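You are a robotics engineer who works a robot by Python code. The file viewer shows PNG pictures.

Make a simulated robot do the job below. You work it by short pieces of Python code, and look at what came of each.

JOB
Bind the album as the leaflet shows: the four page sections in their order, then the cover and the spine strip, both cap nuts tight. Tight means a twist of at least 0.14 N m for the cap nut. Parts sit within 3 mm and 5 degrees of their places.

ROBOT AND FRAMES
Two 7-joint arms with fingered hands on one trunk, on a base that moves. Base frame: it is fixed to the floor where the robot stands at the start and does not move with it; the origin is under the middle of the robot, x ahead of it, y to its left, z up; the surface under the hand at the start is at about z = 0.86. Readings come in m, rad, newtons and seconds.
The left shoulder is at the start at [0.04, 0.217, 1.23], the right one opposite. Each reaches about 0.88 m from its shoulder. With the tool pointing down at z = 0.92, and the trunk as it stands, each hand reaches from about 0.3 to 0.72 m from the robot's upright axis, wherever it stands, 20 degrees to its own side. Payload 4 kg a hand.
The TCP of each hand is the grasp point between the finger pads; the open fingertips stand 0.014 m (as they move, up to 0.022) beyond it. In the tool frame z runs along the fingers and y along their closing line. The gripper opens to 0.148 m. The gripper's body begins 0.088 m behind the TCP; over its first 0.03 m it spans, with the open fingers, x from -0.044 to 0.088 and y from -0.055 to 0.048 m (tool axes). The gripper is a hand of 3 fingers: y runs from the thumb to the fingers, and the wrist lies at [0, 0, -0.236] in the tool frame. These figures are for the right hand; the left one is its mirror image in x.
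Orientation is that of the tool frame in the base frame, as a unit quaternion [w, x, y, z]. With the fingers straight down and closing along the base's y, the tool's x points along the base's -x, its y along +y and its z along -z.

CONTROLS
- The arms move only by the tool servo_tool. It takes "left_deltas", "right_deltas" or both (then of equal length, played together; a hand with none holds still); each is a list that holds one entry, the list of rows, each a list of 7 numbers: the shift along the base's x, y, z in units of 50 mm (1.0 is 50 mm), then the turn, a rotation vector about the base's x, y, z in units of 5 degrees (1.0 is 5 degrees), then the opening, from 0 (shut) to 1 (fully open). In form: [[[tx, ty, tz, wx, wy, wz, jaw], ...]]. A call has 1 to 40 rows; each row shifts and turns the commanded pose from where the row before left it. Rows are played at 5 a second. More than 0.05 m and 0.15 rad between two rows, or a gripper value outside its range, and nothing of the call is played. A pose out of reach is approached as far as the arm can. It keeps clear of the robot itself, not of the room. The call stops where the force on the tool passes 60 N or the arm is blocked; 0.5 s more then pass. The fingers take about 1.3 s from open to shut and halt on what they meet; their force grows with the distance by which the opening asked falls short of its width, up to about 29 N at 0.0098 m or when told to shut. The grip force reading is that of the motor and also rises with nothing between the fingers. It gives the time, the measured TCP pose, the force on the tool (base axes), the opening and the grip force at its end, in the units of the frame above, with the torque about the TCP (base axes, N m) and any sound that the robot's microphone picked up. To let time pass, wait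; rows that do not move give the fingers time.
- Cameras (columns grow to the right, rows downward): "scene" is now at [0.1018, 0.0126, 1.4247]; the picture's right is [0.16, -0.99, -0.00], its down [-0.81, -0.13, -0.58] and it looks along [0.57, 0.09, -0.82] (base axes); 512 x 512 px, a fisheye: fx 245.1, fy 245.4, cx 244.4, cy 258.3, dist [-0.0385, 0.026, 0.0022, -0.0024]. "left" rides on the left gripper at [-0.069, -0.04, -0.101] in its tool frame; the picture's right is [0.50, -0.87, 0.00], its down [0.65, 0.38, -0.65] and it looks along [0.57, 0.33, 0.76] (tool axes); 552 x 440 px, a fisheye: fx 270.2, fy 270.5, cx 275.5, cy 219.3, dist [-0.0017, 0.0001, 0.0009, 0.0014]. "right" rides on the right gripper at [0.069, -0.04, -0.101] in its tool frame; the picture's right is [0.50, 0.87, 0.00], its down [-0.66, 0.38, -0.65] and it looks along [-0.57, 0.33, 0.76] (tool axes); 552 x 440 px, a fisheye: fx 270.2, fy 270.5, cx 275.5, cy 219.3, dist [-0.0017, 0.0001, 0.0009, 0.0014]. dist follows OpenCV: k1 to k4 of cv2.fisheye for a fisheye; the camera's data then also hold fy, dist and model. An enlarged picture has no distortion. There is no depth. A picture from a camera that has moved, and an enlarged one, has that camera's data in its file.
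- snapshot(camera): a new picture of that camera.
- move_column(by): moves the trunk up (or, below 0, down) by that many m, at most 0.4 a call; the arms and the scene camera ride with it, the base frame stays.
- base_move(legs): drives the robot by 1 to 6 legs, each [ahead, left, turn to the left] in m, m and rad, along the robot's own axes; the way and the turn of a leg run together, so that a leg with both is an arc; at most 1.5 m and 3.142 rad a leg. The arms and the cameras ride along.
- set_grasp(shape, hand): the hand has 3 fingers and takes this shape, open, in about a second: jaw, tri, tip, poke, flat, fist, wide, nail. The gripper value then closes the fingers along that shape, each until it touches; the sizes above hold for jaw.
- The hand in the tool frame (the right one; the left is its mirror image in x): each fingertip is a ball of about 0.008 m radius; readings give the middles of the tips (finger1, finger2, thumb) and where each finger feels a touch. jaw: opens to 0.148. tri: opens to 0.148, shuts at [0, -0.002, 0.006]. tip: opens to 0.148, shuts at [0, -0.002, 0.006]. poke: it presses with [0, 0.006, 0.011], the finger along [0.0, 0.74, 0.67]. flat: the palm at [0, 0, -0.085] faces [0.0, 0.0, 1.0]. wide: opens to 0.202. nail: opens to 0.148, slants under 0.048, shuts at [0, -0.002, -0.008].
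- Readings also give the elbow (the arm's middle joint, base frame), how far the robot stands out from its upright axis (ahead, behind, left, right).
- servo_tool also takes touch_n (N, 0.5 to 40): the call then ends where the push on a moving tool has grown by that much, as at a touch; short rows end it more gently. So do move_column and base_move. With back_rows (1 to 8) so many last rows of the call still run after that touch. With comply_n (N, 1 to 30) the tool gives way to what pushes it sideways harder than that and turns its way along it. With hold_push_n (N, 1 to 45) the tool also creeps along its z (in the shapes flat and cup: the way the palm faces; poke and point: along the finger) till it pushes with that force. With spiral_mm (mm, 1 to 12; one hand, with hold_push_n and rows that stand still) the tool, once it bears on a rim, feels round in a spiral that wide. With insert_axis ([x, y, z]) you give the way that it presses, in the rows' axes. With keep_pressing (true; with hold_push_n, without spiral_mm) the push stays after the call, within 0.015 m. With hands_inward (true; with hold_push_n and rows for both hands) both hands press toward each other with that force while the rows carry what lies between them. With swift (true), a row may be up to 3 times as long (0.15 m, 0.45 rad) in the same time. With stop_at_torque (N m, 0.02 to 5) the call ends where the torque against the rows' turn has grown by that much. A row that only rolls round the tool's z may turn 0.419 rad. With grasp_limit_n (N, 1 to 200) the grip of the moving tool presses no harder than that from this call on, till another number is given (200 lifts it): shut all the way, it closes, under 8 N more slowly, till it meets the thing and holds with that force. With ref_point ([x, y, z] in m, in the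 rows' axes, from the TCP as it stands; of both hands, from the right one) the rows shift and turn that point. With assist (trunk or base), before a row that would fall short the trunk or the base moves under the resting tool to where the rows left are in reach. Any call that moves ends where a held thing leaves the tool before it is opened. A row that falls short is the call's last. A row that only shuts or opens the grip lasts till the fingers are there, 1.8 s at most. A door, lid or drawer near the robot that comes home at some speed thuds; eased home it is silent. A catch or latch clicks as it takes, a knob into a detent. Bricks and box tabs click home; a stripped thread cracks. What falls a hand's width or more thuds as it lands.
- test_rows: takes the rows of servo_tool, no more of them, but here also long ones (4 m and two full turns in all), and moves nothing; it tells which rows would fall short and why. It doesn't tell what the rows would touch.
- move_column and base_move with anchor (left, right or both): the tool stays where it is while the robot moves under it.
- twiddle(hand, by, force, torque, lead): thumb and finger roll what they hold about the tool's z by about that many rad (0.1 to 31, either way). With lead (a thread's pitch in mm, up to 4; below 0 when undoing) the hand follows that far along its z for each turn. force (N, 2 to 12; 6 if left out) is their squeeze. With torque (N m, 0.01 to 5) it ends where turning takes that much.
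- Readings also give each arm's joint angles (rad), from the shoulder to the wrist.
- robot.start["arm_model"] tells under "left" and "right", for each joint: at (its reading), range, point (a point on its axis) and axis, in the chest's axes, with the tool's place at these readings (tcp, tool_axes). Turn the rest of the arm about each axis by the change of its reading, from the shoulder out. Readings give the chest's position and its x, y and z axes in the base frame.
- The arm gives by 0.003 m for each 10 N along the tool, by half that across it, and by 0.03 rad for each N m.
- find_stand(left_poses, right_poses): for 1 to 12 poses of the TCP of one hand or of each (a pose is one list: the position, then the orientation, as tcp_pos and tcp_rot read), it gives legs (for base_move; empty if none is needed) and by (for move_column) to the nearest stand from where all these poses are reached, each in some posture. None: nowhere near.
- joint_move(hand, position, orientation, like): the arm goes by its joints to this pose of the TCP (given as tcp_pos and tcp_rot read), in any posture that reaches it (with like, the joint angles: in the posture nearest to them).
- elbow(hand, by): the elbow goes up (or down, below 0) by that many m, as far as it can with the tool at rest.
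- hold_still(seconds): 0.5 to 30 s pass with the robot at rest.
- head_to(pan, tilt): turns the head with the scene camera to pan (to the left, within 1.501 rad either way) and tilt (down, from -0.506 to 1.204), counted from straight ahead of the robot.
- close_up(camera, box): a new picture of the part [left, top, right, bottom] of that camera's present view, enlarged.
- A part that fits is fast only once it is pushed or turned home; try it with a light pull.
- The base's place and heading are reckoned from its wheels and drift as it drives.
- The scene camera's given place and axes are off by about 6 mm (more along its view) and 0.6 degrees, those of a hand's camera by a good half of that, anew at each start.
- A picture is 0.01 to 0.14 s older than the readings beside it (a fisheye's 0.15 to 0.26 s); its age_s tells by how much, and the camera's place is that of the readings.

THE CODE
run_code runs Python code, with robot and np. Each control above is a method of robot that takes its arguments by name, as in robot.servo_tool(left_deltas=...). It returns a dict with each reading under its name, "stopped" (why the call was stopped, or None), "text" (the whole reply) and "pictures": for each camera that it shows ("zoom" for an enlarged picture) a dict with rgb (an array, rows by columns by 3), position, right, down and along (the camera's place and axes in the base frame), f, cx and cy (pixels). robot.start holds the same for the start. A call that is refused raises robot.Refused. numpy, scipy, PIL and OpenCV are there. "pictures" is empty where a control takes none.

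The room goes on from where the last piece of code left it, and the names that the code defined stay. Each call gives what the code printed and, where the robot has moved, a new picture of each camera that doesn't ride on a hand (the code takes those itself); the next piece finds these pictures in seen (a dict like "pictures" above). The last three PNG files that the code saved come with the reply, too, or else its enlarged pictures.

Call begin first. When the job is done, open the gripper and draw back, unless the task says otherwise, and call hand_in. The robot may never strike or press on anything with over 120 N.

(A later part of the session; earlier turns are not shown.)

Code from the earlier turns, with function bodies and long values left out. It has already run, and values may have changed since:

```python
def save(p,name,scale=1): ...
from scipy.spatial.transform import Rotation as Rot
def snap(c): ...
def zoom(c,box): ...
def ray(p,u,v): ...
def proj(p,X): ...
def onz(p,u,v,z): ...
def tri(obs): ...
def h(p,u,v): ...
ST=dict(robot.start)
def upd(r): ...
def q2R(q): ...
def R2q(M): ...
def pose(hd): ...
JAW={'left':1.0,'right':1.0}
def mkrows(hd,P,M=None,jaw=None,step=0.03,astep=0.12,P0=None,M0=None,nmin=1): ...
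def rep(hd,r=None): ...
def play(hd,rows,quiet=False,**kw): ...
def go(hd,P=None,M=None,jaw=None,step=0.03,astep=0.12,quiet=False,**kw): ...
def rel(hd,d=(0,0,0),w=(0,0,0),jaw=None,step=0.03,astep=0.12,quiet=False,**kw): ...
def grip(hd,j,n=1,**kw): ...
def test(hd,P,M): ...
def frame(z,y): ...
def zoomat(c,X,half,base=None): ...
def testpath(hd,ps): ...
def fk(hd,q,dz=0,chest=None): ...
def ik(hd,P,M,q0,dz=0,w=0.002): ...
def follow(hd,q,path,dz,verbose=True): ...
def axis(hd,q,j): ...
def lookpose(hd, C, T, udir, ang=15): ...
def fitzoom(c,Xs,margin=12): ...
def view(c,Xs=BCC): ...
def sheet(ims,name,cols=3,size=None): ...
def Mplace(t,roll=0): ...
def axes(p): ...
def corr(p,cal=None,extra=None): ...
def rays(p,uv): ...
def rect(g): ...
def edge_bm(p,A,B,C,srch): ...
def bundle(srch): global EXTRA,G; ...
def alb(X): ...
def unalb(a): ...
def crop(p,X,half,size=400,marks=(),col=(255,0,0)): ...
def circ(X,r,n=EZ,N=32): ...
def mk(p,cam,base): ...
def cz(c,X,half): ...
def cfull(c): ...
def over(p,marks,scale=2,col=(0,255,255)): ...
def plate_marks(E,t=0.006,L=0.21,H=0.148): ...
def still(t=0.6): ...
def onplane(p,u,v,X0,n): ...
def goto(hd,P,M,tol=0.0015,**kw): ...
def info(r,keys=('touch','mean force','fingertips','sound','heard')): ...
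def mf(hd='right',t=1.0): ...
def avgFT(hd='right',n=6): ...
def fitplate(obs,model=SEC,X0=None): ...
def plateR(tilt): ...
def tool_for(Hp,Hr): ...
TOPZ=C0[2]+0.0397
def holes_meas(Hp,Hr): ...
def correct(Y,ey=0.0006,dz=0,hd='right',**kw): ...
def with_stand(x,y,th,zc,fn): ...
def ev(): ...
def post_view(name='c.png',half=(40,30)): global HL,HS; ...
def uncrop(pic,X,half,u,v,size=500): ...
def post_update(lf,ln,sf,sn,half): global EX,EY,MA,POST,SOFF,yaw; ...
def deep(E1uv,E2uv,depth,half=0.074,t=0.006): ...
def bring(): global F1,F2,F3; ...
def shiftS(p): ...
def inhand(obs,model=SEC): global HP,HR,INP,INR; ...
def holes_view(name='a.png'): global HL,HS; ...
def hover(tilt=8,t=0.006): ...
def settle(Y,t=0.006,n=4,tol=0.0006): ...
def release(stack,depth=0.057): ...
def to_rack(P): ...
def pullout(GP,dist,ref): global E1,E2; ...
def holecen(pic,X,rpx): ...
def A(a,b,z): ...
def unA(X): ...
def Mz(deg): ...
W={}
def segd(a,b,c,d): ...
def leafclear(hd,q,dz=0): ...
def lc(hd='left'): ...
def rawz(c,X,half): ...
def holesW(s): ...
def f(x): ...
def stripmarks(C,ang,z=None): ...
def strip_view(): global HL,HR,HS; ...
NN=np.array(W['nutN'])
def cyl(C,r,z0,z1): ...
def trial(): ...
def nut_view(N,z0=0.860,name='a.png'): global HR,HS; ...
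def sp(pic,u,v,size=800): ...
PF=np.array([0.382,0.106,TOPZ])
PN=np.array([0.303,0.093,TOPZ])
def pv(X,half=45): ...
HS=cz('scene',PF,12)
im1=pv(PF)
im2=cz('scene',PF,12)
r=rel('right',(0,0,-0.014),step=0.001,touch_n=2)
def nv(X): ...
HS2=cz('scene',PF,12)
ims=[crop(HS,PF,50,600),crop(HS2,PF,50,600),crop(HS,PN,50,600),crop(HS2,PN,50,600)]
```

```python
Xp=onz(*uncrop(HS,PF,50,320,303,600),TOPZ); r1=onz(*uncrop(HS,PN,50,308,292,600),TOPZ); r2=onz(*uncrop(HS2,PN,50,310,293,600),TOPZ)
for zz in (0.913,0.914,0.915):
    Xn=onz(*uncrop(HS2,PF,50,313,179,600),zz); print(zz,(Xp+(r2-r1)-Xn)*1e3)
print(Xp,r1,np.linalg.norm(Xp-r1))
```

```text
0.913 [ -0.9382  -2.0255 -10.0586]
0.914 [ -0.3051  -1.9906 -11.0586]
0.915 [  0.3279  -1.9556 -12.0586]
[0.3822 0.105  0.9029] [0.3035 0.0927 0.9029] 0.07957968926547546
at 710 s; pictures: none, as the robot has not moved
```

```python
r=rel('right',(0,-0.0016,0),step=0.0004,hold_push_n=2); print([l for l in r['text'].split('\n') if 'push' in l or 'sank' in l]); mf('right')
nv(PF)
```

```text
right t=711.0 p [0.3821 0.1059 0.9165] z [ 0.  0. -1.] y [-0.935   0.3547  0.    ] F [0.6, -0.4, -0.6] T [-0.02, 0.02, 0.03] w 0.02 gf 5.0 
    right_touch: [[0.0076, 0.0046, 0.0063], [-0.0094, 0.0043, 0.0067], [0.0013, -0.0096, 0.0059]]
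[]
right meanF [-0.03, -0.05, -0.3] T [-0.04, 0.02, 0.0] tips [[0.0125, 0.0068, 0.0053], [-0.0136, 0.008, 0.0049], [-0.0001, -0.0161, 0.0051]] touch [[0.0078, 0.0045, 0.0059], [-0.0095, 0.0034, 0.007], [0.0003, -0.0099, 0.0069]] w 0.02 gf 5.3
[0.3823 0.1057 0.9162]
at 713 s; pictures: scene, a.png
```

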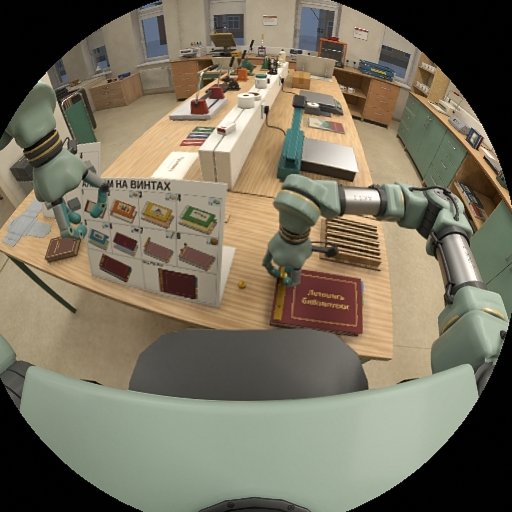

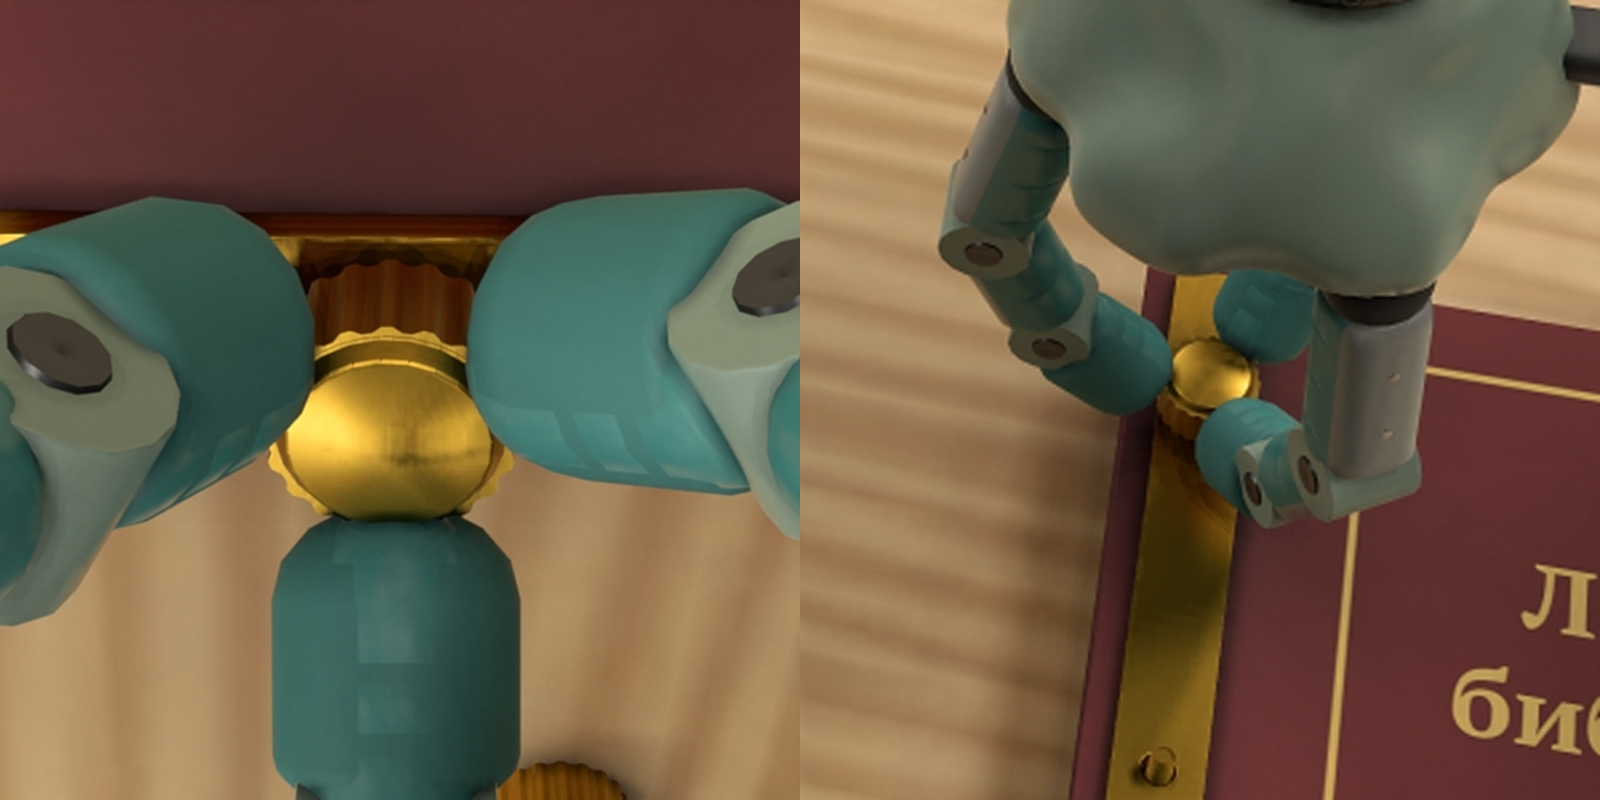

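```python
r=rel('right',(0,0,-0.007),step=0.001,touch_n=2); mf('right')
nv(PF)
```

```text
right t=714.2 p [0.3821 0.1061 0.9137] z [-0.0016 -0.0011 -1.    ] y [-0.935   0.3547  0.0011] F [0.0, 0.5, 1.0] T [0.0, 0.0, 0.03] w 0.0207 gf 5.2 STOP:stopped in row 5 (right hand): the force on the tool changed by as much as was asked; the commanded pose now lies on the row's line, as far along as the tool got
    right_touch: [[0.0088, 0.0047, 0.0057], [-0.0085, 0.0039, 0.0064], [0.0012, -0.0092, 0.0059]]
right meanF [0.0, 0.09, 1.04] T [0.02, 0.03, 0.0] tips [[0.0125, 0.0068, 0.0053], [-0.0133, 0.0084, 0.004], [-0.0001, -0.0161, 0.0051]] touch [[0.0079, 0.0052, 0.0058], [-0.0082, 0.0036, 0.0063], [0.0003, -0.0104, 0.0059]] w 0.0207 gf 4.7
[0.3821 0.106  0.9138]
at 716 s; pictures: scene, a.png
```

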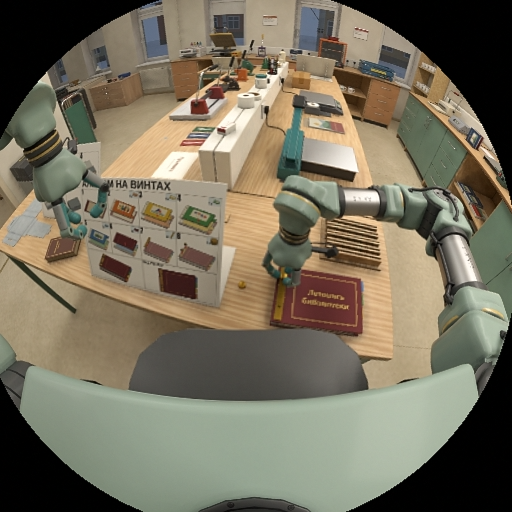

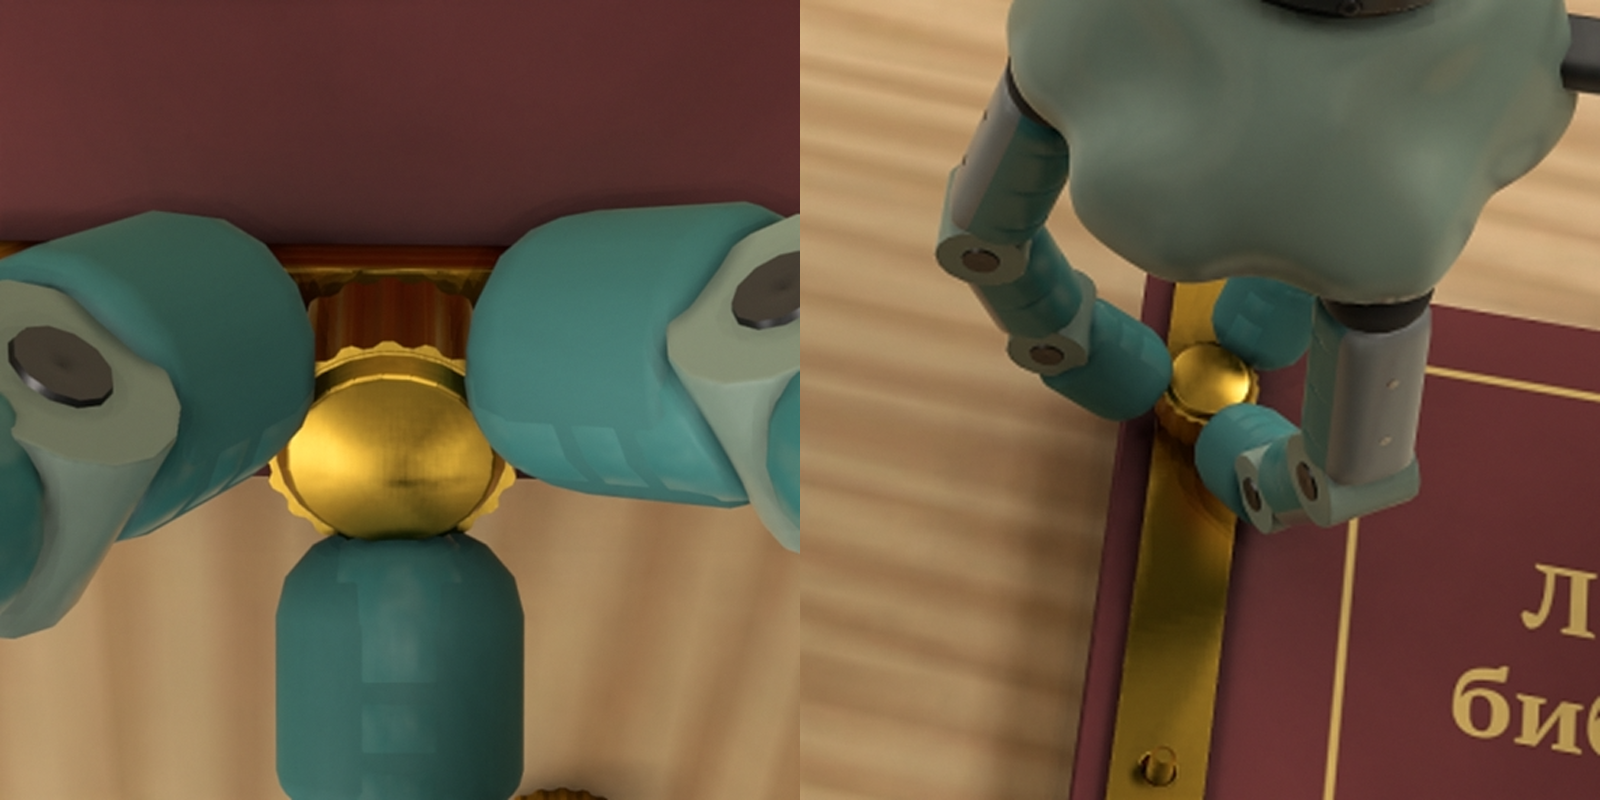

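```python
def tw(hd,**kw):
    r=upd(robot.twiddle(hand=hd,**kw))
    keep=[l for l in r['text'].split('\n') if not l.startswith(('left_' if hd=='right' else 'right_','trunk','robot x','stands','chest','head',hd+'_joint',hd+'_elbow'))]
    print('\n'.join(keep)); print('stopped:',r['stopped']); JAW[hd]=min(1,max(0,ST[hd+'_width']/0.148)); return r
r=tw('right',by=3.14,force=6,torque=0.08,lead=1.0)
nv(PF)
```

```text
time_s: 731.0
right_tcp_pos: [0.3834, 0.1039, 0.913]
right_tcp_rot: [-0.001, -0.078, 0.997, -0.001]
right_force: [0.5, -0.5, 0.1]
right_mean force: [-0.09, -0.09, 0.07]
right_wrist_torque: [0.0, 0.01, 0.03]
right_width: 0.0287
right_finger_force: 0.0
right_shape: tip
right_fingertips: [[0.0202, 0.0122, 0.0061], [-0.02, 0.0121, 0.0058], [0.0003, -0.0226, 0.0062]]
fingers rolled: 3.142
strokes: 2
stopped: None
[0.3834 0.1039 0.9131]
at 732 s; pictures: scene, a.png
```

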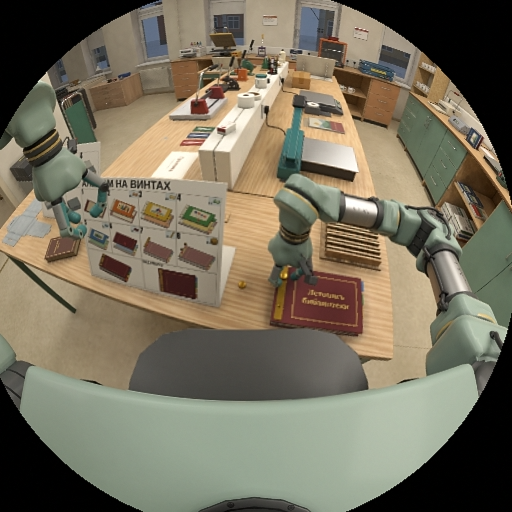

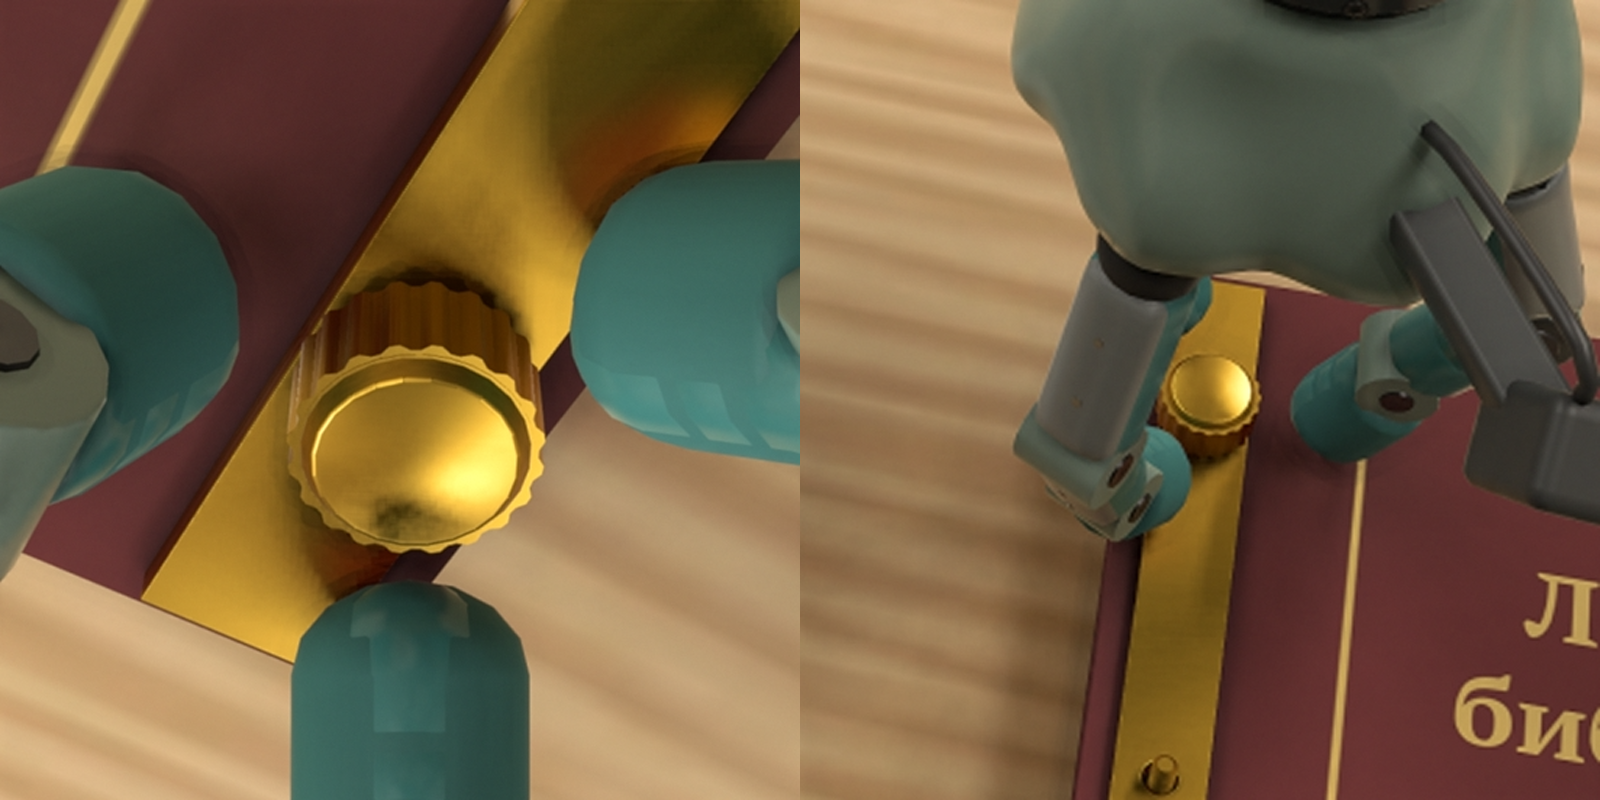

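```python
HS3=cz('scene',PF,12)
ims=[crop(HS2,PF,50,600),crop(HS3,PF,50,600),crop(HS2,PN,50,600),crop(HS3,PN,50,600)]
sheet(ims,'a.png',2,600)
R1=cz('right',PF,80); save(R1,'b.png',2); print(ST['right_joint angles'])
```

```text
[1.25, 0.496, -1.433, 2.03, -2.532, 2.066, 2.56]
at 732 s; pictures: a.png, b.png
```

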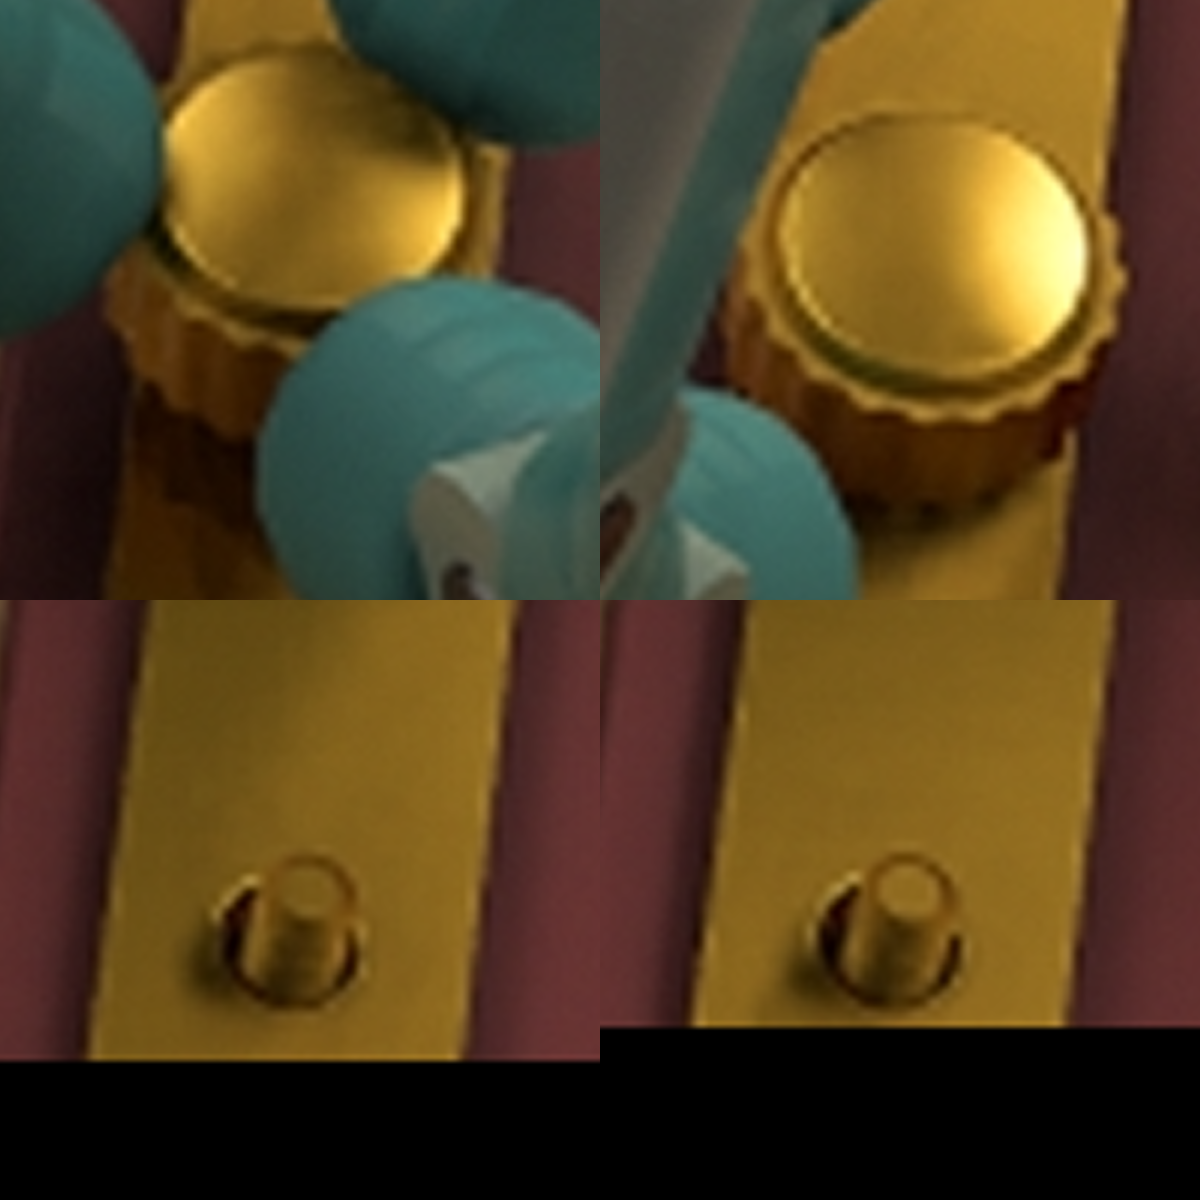

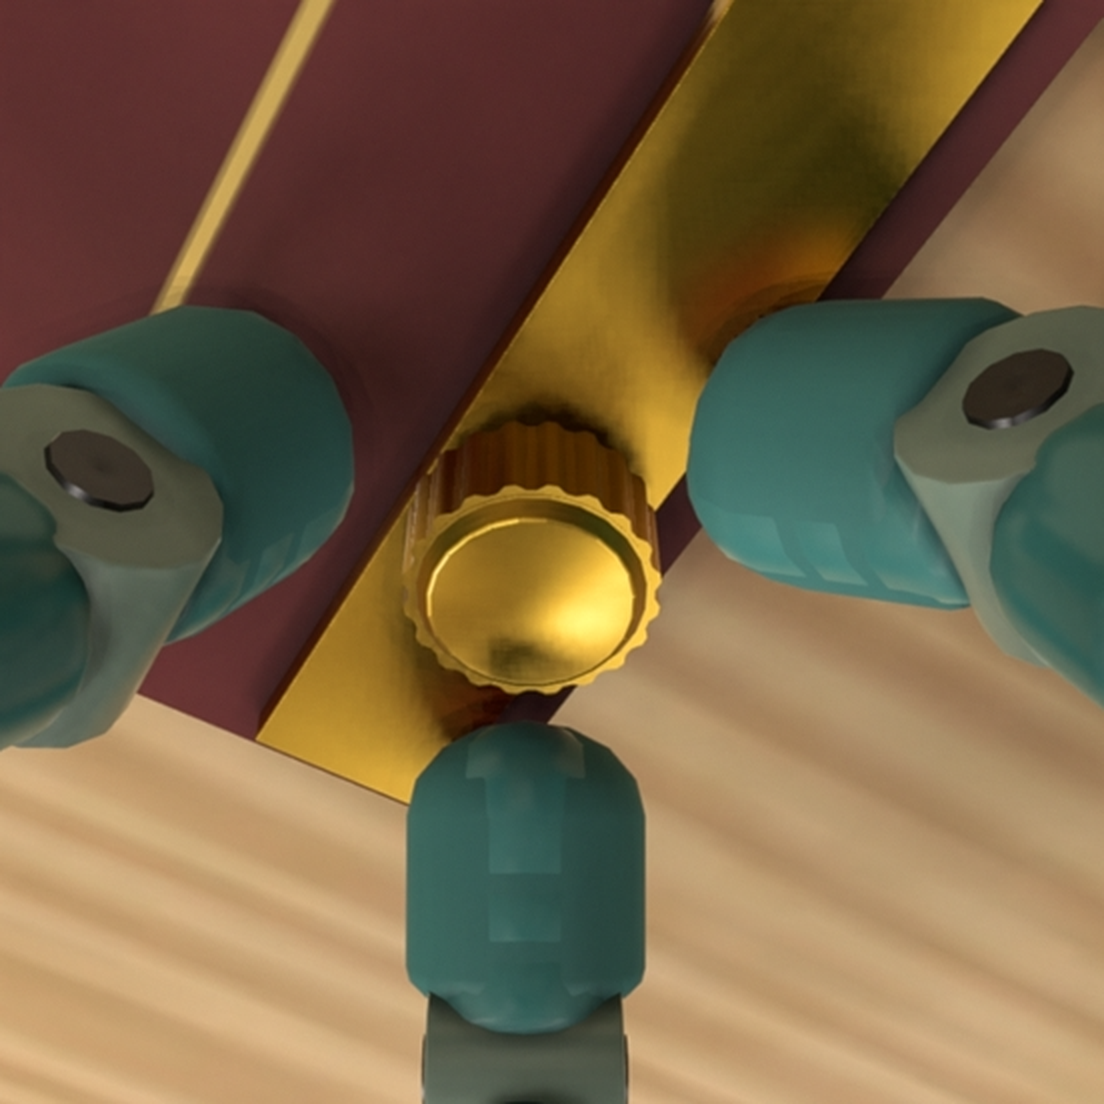

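```python
r=tw('right',by=6.28,force=6,torque=0.08,lead=1.0); print(ST['right_joint angles'])
still(); HS4=cz('scene',PF,12); R2=cz('right',PF,80)
sheet([crop(HS3,PF,50,600),crop(HS4,PF,50,600),R1,crop(HS3,PN,50,600),crop(HS4,PN,50,600),R2],'a.png',3,600)
```

```text
time_s: 758.8
right_tcp_pos: [0.3819, 0.104, 0.9124]
right_tcp_rot: [-0.003, -0.079, 0.997, 0.0]
right_force: [-0.5, 0.0, -0.1]
right_mean force: [-0.16, -0.04, -0.46]
right_wrist_torque: [0.0, 0.01, -0.01]
right_width: 0.021
right_finger_force: 0.1
right_shape: tip
right_fingertips: [[0.018, 0.0103, 0.0055], [-0.017, 0.0104, 0.0061], [-0.0001, -0.0191, 0.0055]]
fingers rolled: 6.283
strokes: 3
stopped: None
[1.216, 0.494, -1.393, 2.028, -2.571, 2.11, 2.52]
at 759 s; pictures: scene, a.png
```

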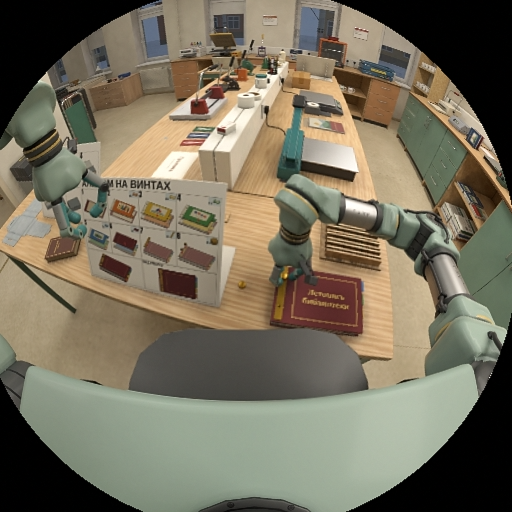

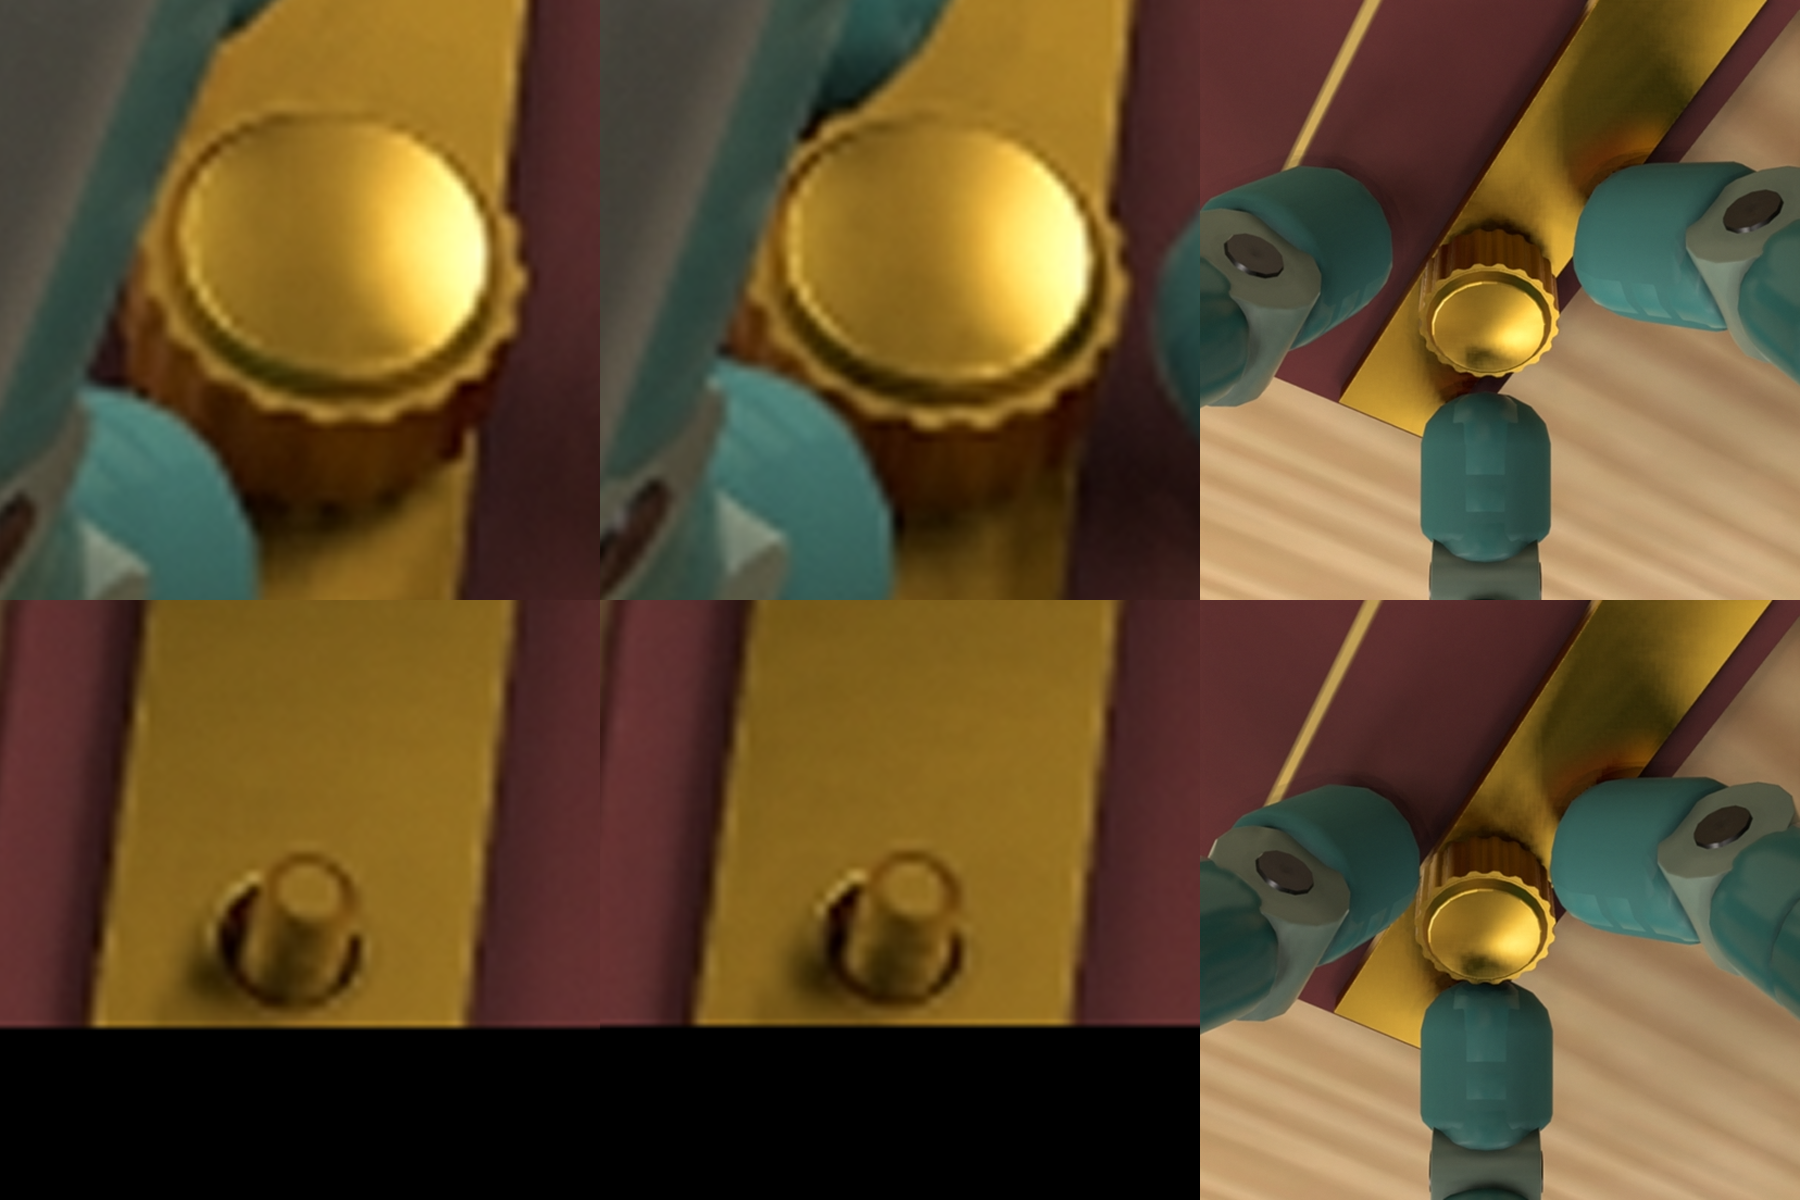

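```python
def nutz(pic,uv,ref_uv,X=PF,REF=PN,Xpost=Xp,rref=r1,size=600,half=50):
    rr=onz(*uncrop(pic,REF,half,*ref_uv,size),TOPZ); Xq=Xpost+(rr-rref)
    o,d=ray(*uncrop(pic,X,half,*uv,size)); t=((Xq-o)[:2]@d[:2])/(d[:2]@d[:2]); Y=o+t*d
    return Y[2]-0.0108,(Y-Xq)[:2]*1e3
print(nutz(HS3,(333,245),(309,290)), nutz(HS4,(338,249),(313,288)))
mf('right')
```

```text
(np.float64(0.8978559517235025), array([-0.0046,  0.0938])) (np.float64(0.8973449909874098), array([ 0.002 , -0.0412]))
right meanF [-0.03, -0.13, -0.01] T [-0.01, 0.01, 0.01] tips [[0.018, 0.0103, 0.0055], [-0.017, 0.0104, 0.0061], [-0.0001, -0.0191, 0.0055]] touch None w 0.021 gf 0.0
at 760 s; pictures: scene
```

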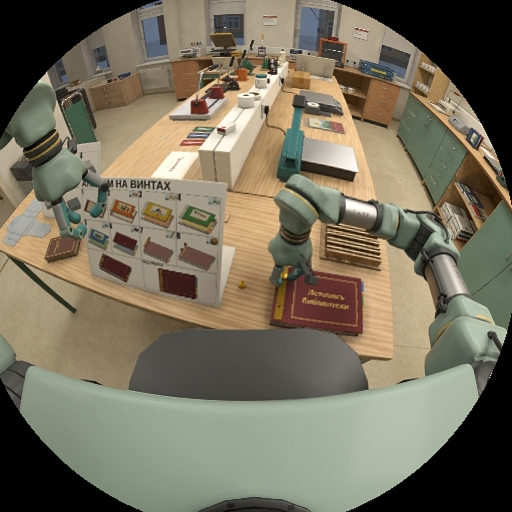

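```python
r=rel('right',(0,0,-0.001),jaw=0.17)
r=tw('right',by=12.56,force=6,torque=0.08,lead=0.6); print(ST['right_joint angles'])
still(); HS5=cz('scene',PF,12); R3=cz('right',PF,80)
sheet([crop(HS4,PF,50,600),crop(HS5,PF,50,600),R2,crop(HS4,PN,50,600),crop(HS5,PN,50,600),R3],'a.png',3,600)
```

```text
right t=760.9 p [0.3827 0.1037 0.9107] z [-0.006  -0.0005 -1.    ] y [-0.1595  0.9872  0.0005] F [0.7, 0.0, 0.1] T [-0.01, 0.0, -0.01] w 0.0239 gf 0.0 
    right_touch: [[0.018, 0.0069, 0.016], -, -]
time_s: 814.7
right_tcp_pos: [0.383, 0.1047, 0.9113]
right_tcp_rot: [-0.004, 0.995, -0.097, 0.003]
right_force: [0.0, 0.5, -0.3]
right_mean force: [-0.01, 0.0, 0.14]
right_wrist_torque: [0.04, -0.02, 0.0]
right_width: 0.0001
right_finger_force: 5.8
right_shape: tip
right_fingertips: [[0.0062, 0.0027, 0.0068], [-0.0065, 0.0031, 0.0067], [-0.0003, -0.0075, 0.0064]]
fingers rolled: 3.491
strokes: 2
stopped: the grip shut on nothing
stopped: the grip shut on nothing
[1.573, 0.475, -1.862, 2.039, -2.178, 1.555, 0.093]
at 815 s; pictures: scene, a.png
```

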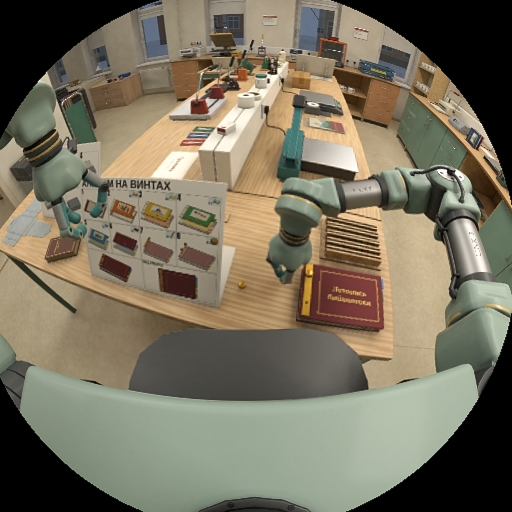

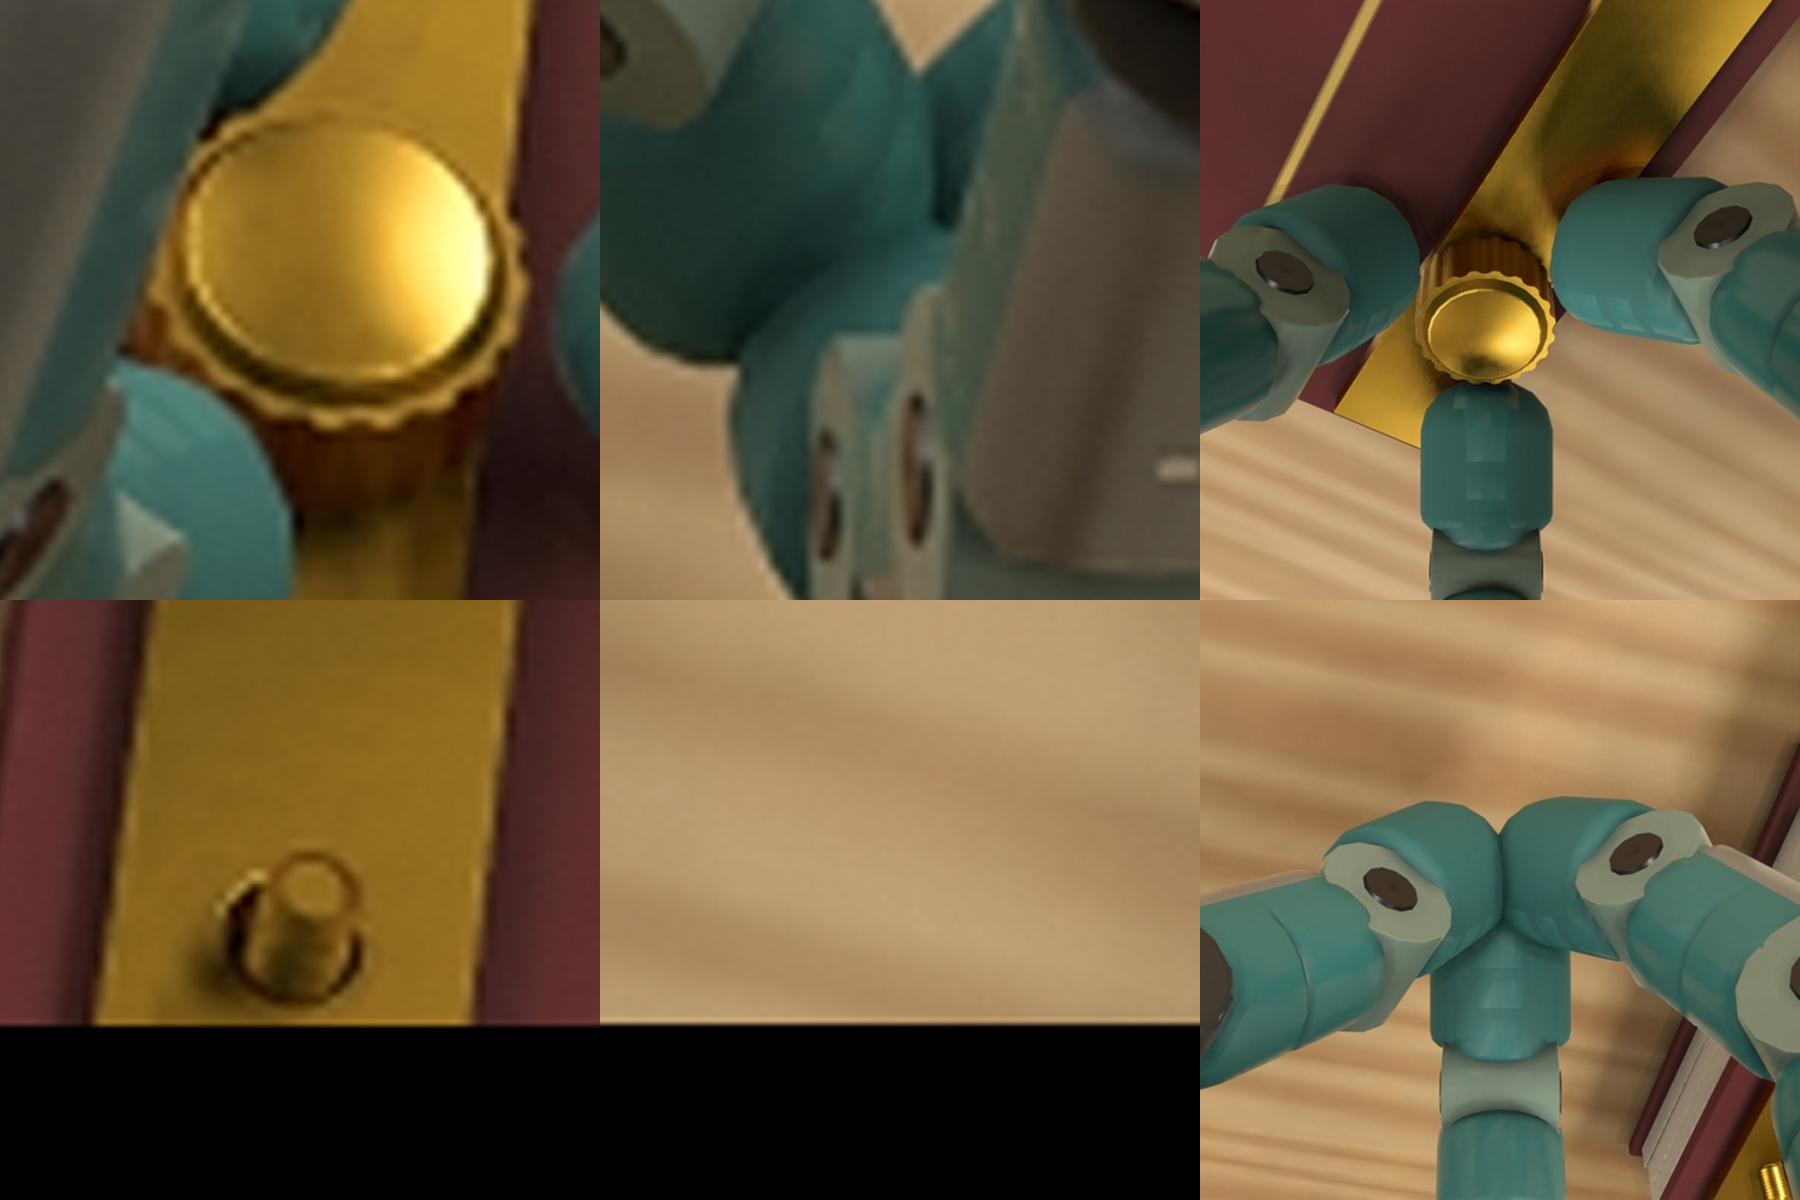

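```python
print(r['text'])
p=cz('scene',(0.36,-0.04,0.89),75); save(over(p,[PF,PN,NN]),'a.png')
save(cfull('right'),'b.png',2)
```

```text
time_s: 814.7
left_tcp_pos: [0.2103, 0.447, 1.1592]
left_tcp_rot: [0.001, -0.532, 0.847, -0.001]
left_force: [0.4, 0.2, -0.3]
left_mean force: [-0.09, -0.01, -0.17]
left_wrist_torque: [-0.03, 0.0, 0.0]
left_width: 0.0294
left_finger_force: 0.1
left_shape: nail
left_fingertips: [[-0.0197, 0.011, -0.0081], [0.0203, 0.011, -0.0089], [0.0002, -0.0225, -0.0076]]
left_joint angles: [2.416, 1.025, -2.051, 2.147, -1.707, 1.916, -0.389]
left_elbow: [-0.0268, 0.5968, 1.3843]
right_tcp_pos: [0.383, 0.1047, 0.9113]
right_tcp_rot: [-0.004, 0.995, -0.097, 0.003]
right_force: [0.0, 0.5, -0.3]
right_mean force: [-0.01, 0.0, 0.14]
right_wrist_torque: [0.04, -0.02, 0.0]
right_width: 0.0001
right_finger_force: 5.8
right_shape: tip
right_fingertips: [[0.0062, 0.0027, 0.0068], [-0.0065, 0.0031, 0.0067], [-0.0003, -0.0075, 0.0064]]
right_joint angles: [1.573, 0.475, -1.862, 2.039, -2.178, 1.555, 0.093]
right_elbow: [0.4401, -0.1608, 1.2242]
trunk travel left (down, up): [-0.402, 0.103]
robot x, y, heading: [-0.0358, 0.0478, 0.345]
stands out: [0.52, 0.276, 0.59, 0.425]
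chest position: [-0.0313, 0.0527, 1.2302]
chest axes: [[0.9422, 0.335, -0.004], [-0.335, 0.9422, -0.0009], [0.0035, 0.0022, 1.0]]
head pan, tilt: [0.0, 0.951]
fingers rolled: 3.491
strokes: 2
stopped: the grip shut on nothing
at 815 s; pictures: a.png, b.png
```

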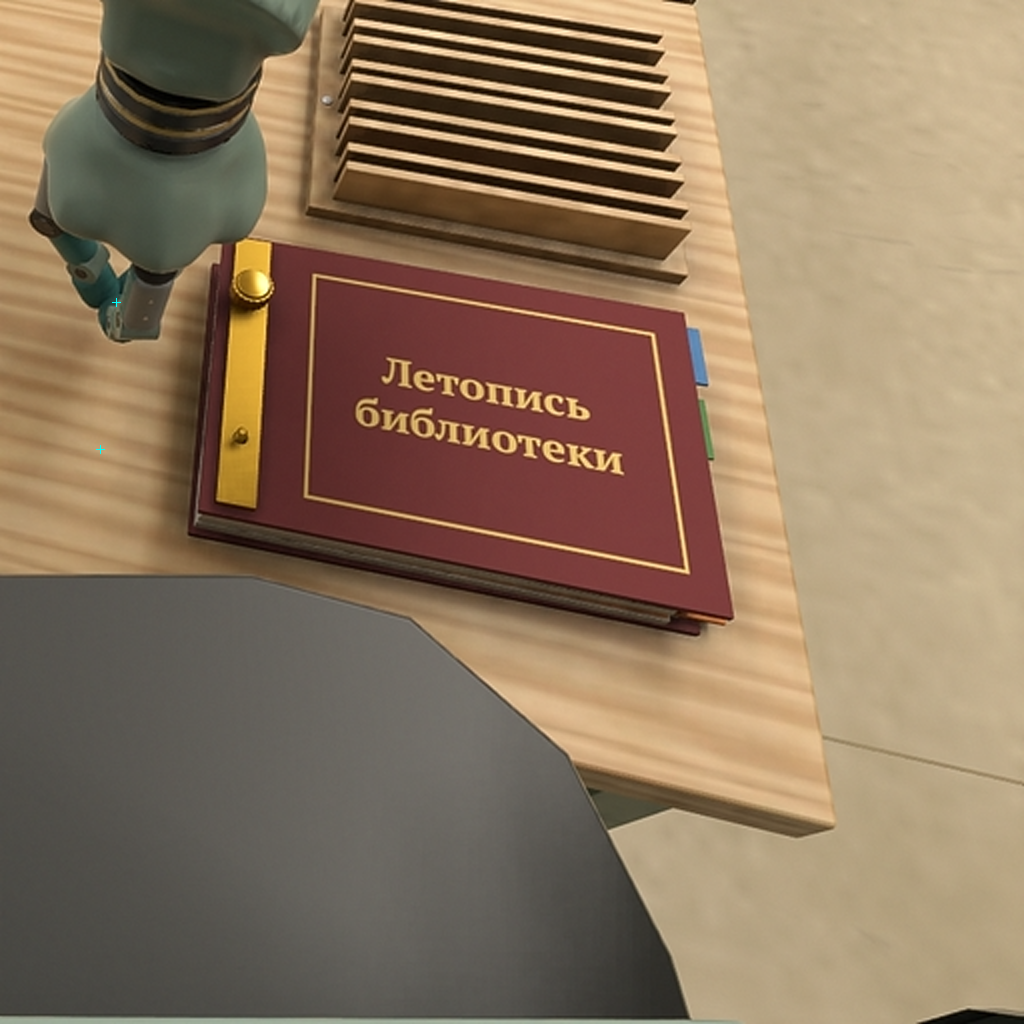

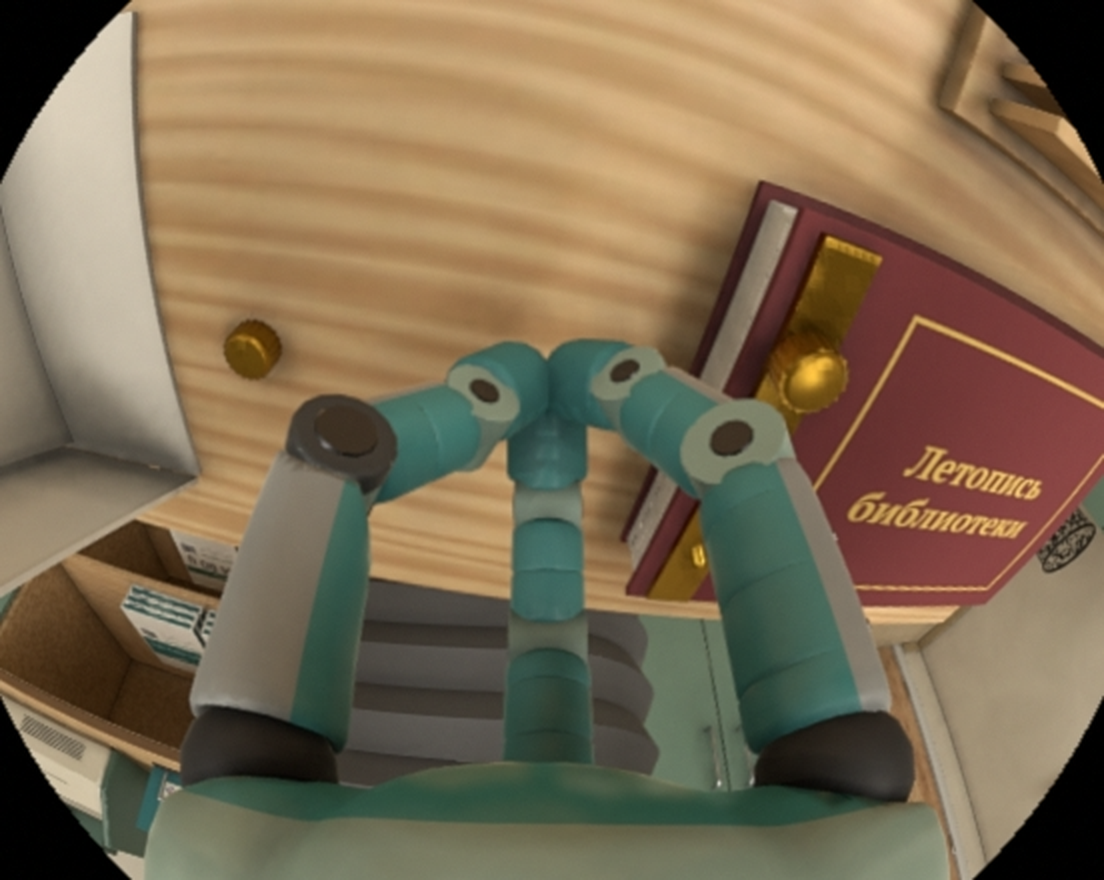

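```python
r=rel('right',(0,0,0.06),step=0.02); r=go('right',(0.39,0.09,0.97),Mz(90),astep=0.15); r=go('right',(0.38,0.09,0.97),Mz(30),astep=0.15); lc('right')
BR,TR,TL=[np.array(W[k]) for k in('lf_BR','lf_TR','lf_TL')]
def leafd(X):
    e1=TR-BR; L=np.linalg.norm(e1); e1=e1/L; e2=TL-TR; e2-=e1*(e2@e1); e2/=np.linalg.norm(e2)
    v=X-BR; a=np.clip(v@e1,0,L); b=np.clip(v@e2,0,0.42); return np.linalg.norm(v-a*e1-b*e2)
def handsph():
    S=[]
    for az in (30,150,270):
        u=np.array([np.cos(np.radians(az)),np.sin(np.radians(az)),0]); ch=[(0.036,-0.10,0.02),(0.040,-0.082,0.011),(0.060,-0.040,0.012),(0.042,-0.012,0.011),(0.026,0.006,0.009)]
        for (a,b) in zip(ch[:-1],ch[1:]):
            for s in np.linspace(0,1,5):
                c=np.array(a)*(1-s)+np.array(b)*s; S.append((u*c[0]+[0,0,c[1]],c[2]))
    for z in np.linspace(-0.10,-0.125,4): S.append((np.array([0,0,z]),0.038))
    for z in np.linspace(-0.14,-0.19,4): S.append((np.array([0,0,z]),0.031))
    S.append((np.array([0,0,-0.235]),0.055))
    return S
HSP=handsph()
def hclear(P,M):
    d=[(leafd(P+M@c)-rr,np.round(c,3)) for c,rr in HSP]; return min(d,key=lambda t:t[0])
def Mt(yaw,tilt,az=270):
    ax=np.cross([0,0,1],[np.cos(np.radians(az)),np.sin(np.radians(az)),0]); return Rot.from_rotvec(ax*np.radians(tilt)).as_matrix()@Mz(yaw)
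for yw in (15,30,45,60):
    print(yw,[(t,round(hclear(np.r_[NN[:2],0.876],Mt(yw,t,280))[0]*1e3),) for t in (0,3,5,8,12)],hclear(np.r_[NN[:2],0.876],Mt(yw,5,280))[1])
```

```text
right t=816.4 p [0.3829 0.1048 0.9698] z [ 0.0089  0.0092 -0.9999] y [-0.1931 -0.9811 -0.0107] F [0.2, -0.4, -0.9] T [0.03, -0.01, 0.0] w 0.0001 gf 5.1 
right t=818.9 p [0.3896 0.0884 0.9705] z [-0.     -0.0028 -1.    ] y [-1.      0.0028 -0.    ] F [-0.6, 0.5, -0.5] T [-0.02, 0.0, 0.04] w 0.0001 gf 4.9 
right t=820.7 p [0.3803 0.0913 0.9711] z [ 0.0005 -0.0019 -1.    ] y [-0.5019  0.8649 -0.0019] F [-0.3, 0.5, -0.7] T [0.02, 0.01, 0.0] w 0.0001 gf 4.9 
  clear upper/fore/hand [0.438, 0.19, 0.159] elbow [0.4369, -0.1812, 1.1864] [1.41, 0.536, -1.452, 2.1, -2.368, 2.059, 2.246]
15 [(0, 5), (3, 11), (5, 13), (8, 15), (12, 18)] [ 0.048  0.028 -0.033]
30 [(0, 5), (3, 11), (5, 15), (8, 19), (12, 25)] [ 0.   0.  -0.1]
45 [(0, 3), (3, 5), (5, 7), (8, 11), (12, 17)] [-0.031  0.018 -0.1  ]
60 [(0, -5), (3, -2), (5, 0), (8, 5), (12, 11)] [-0.031  0.018 -0.1  ]
at 821 s; pictures: scene
```

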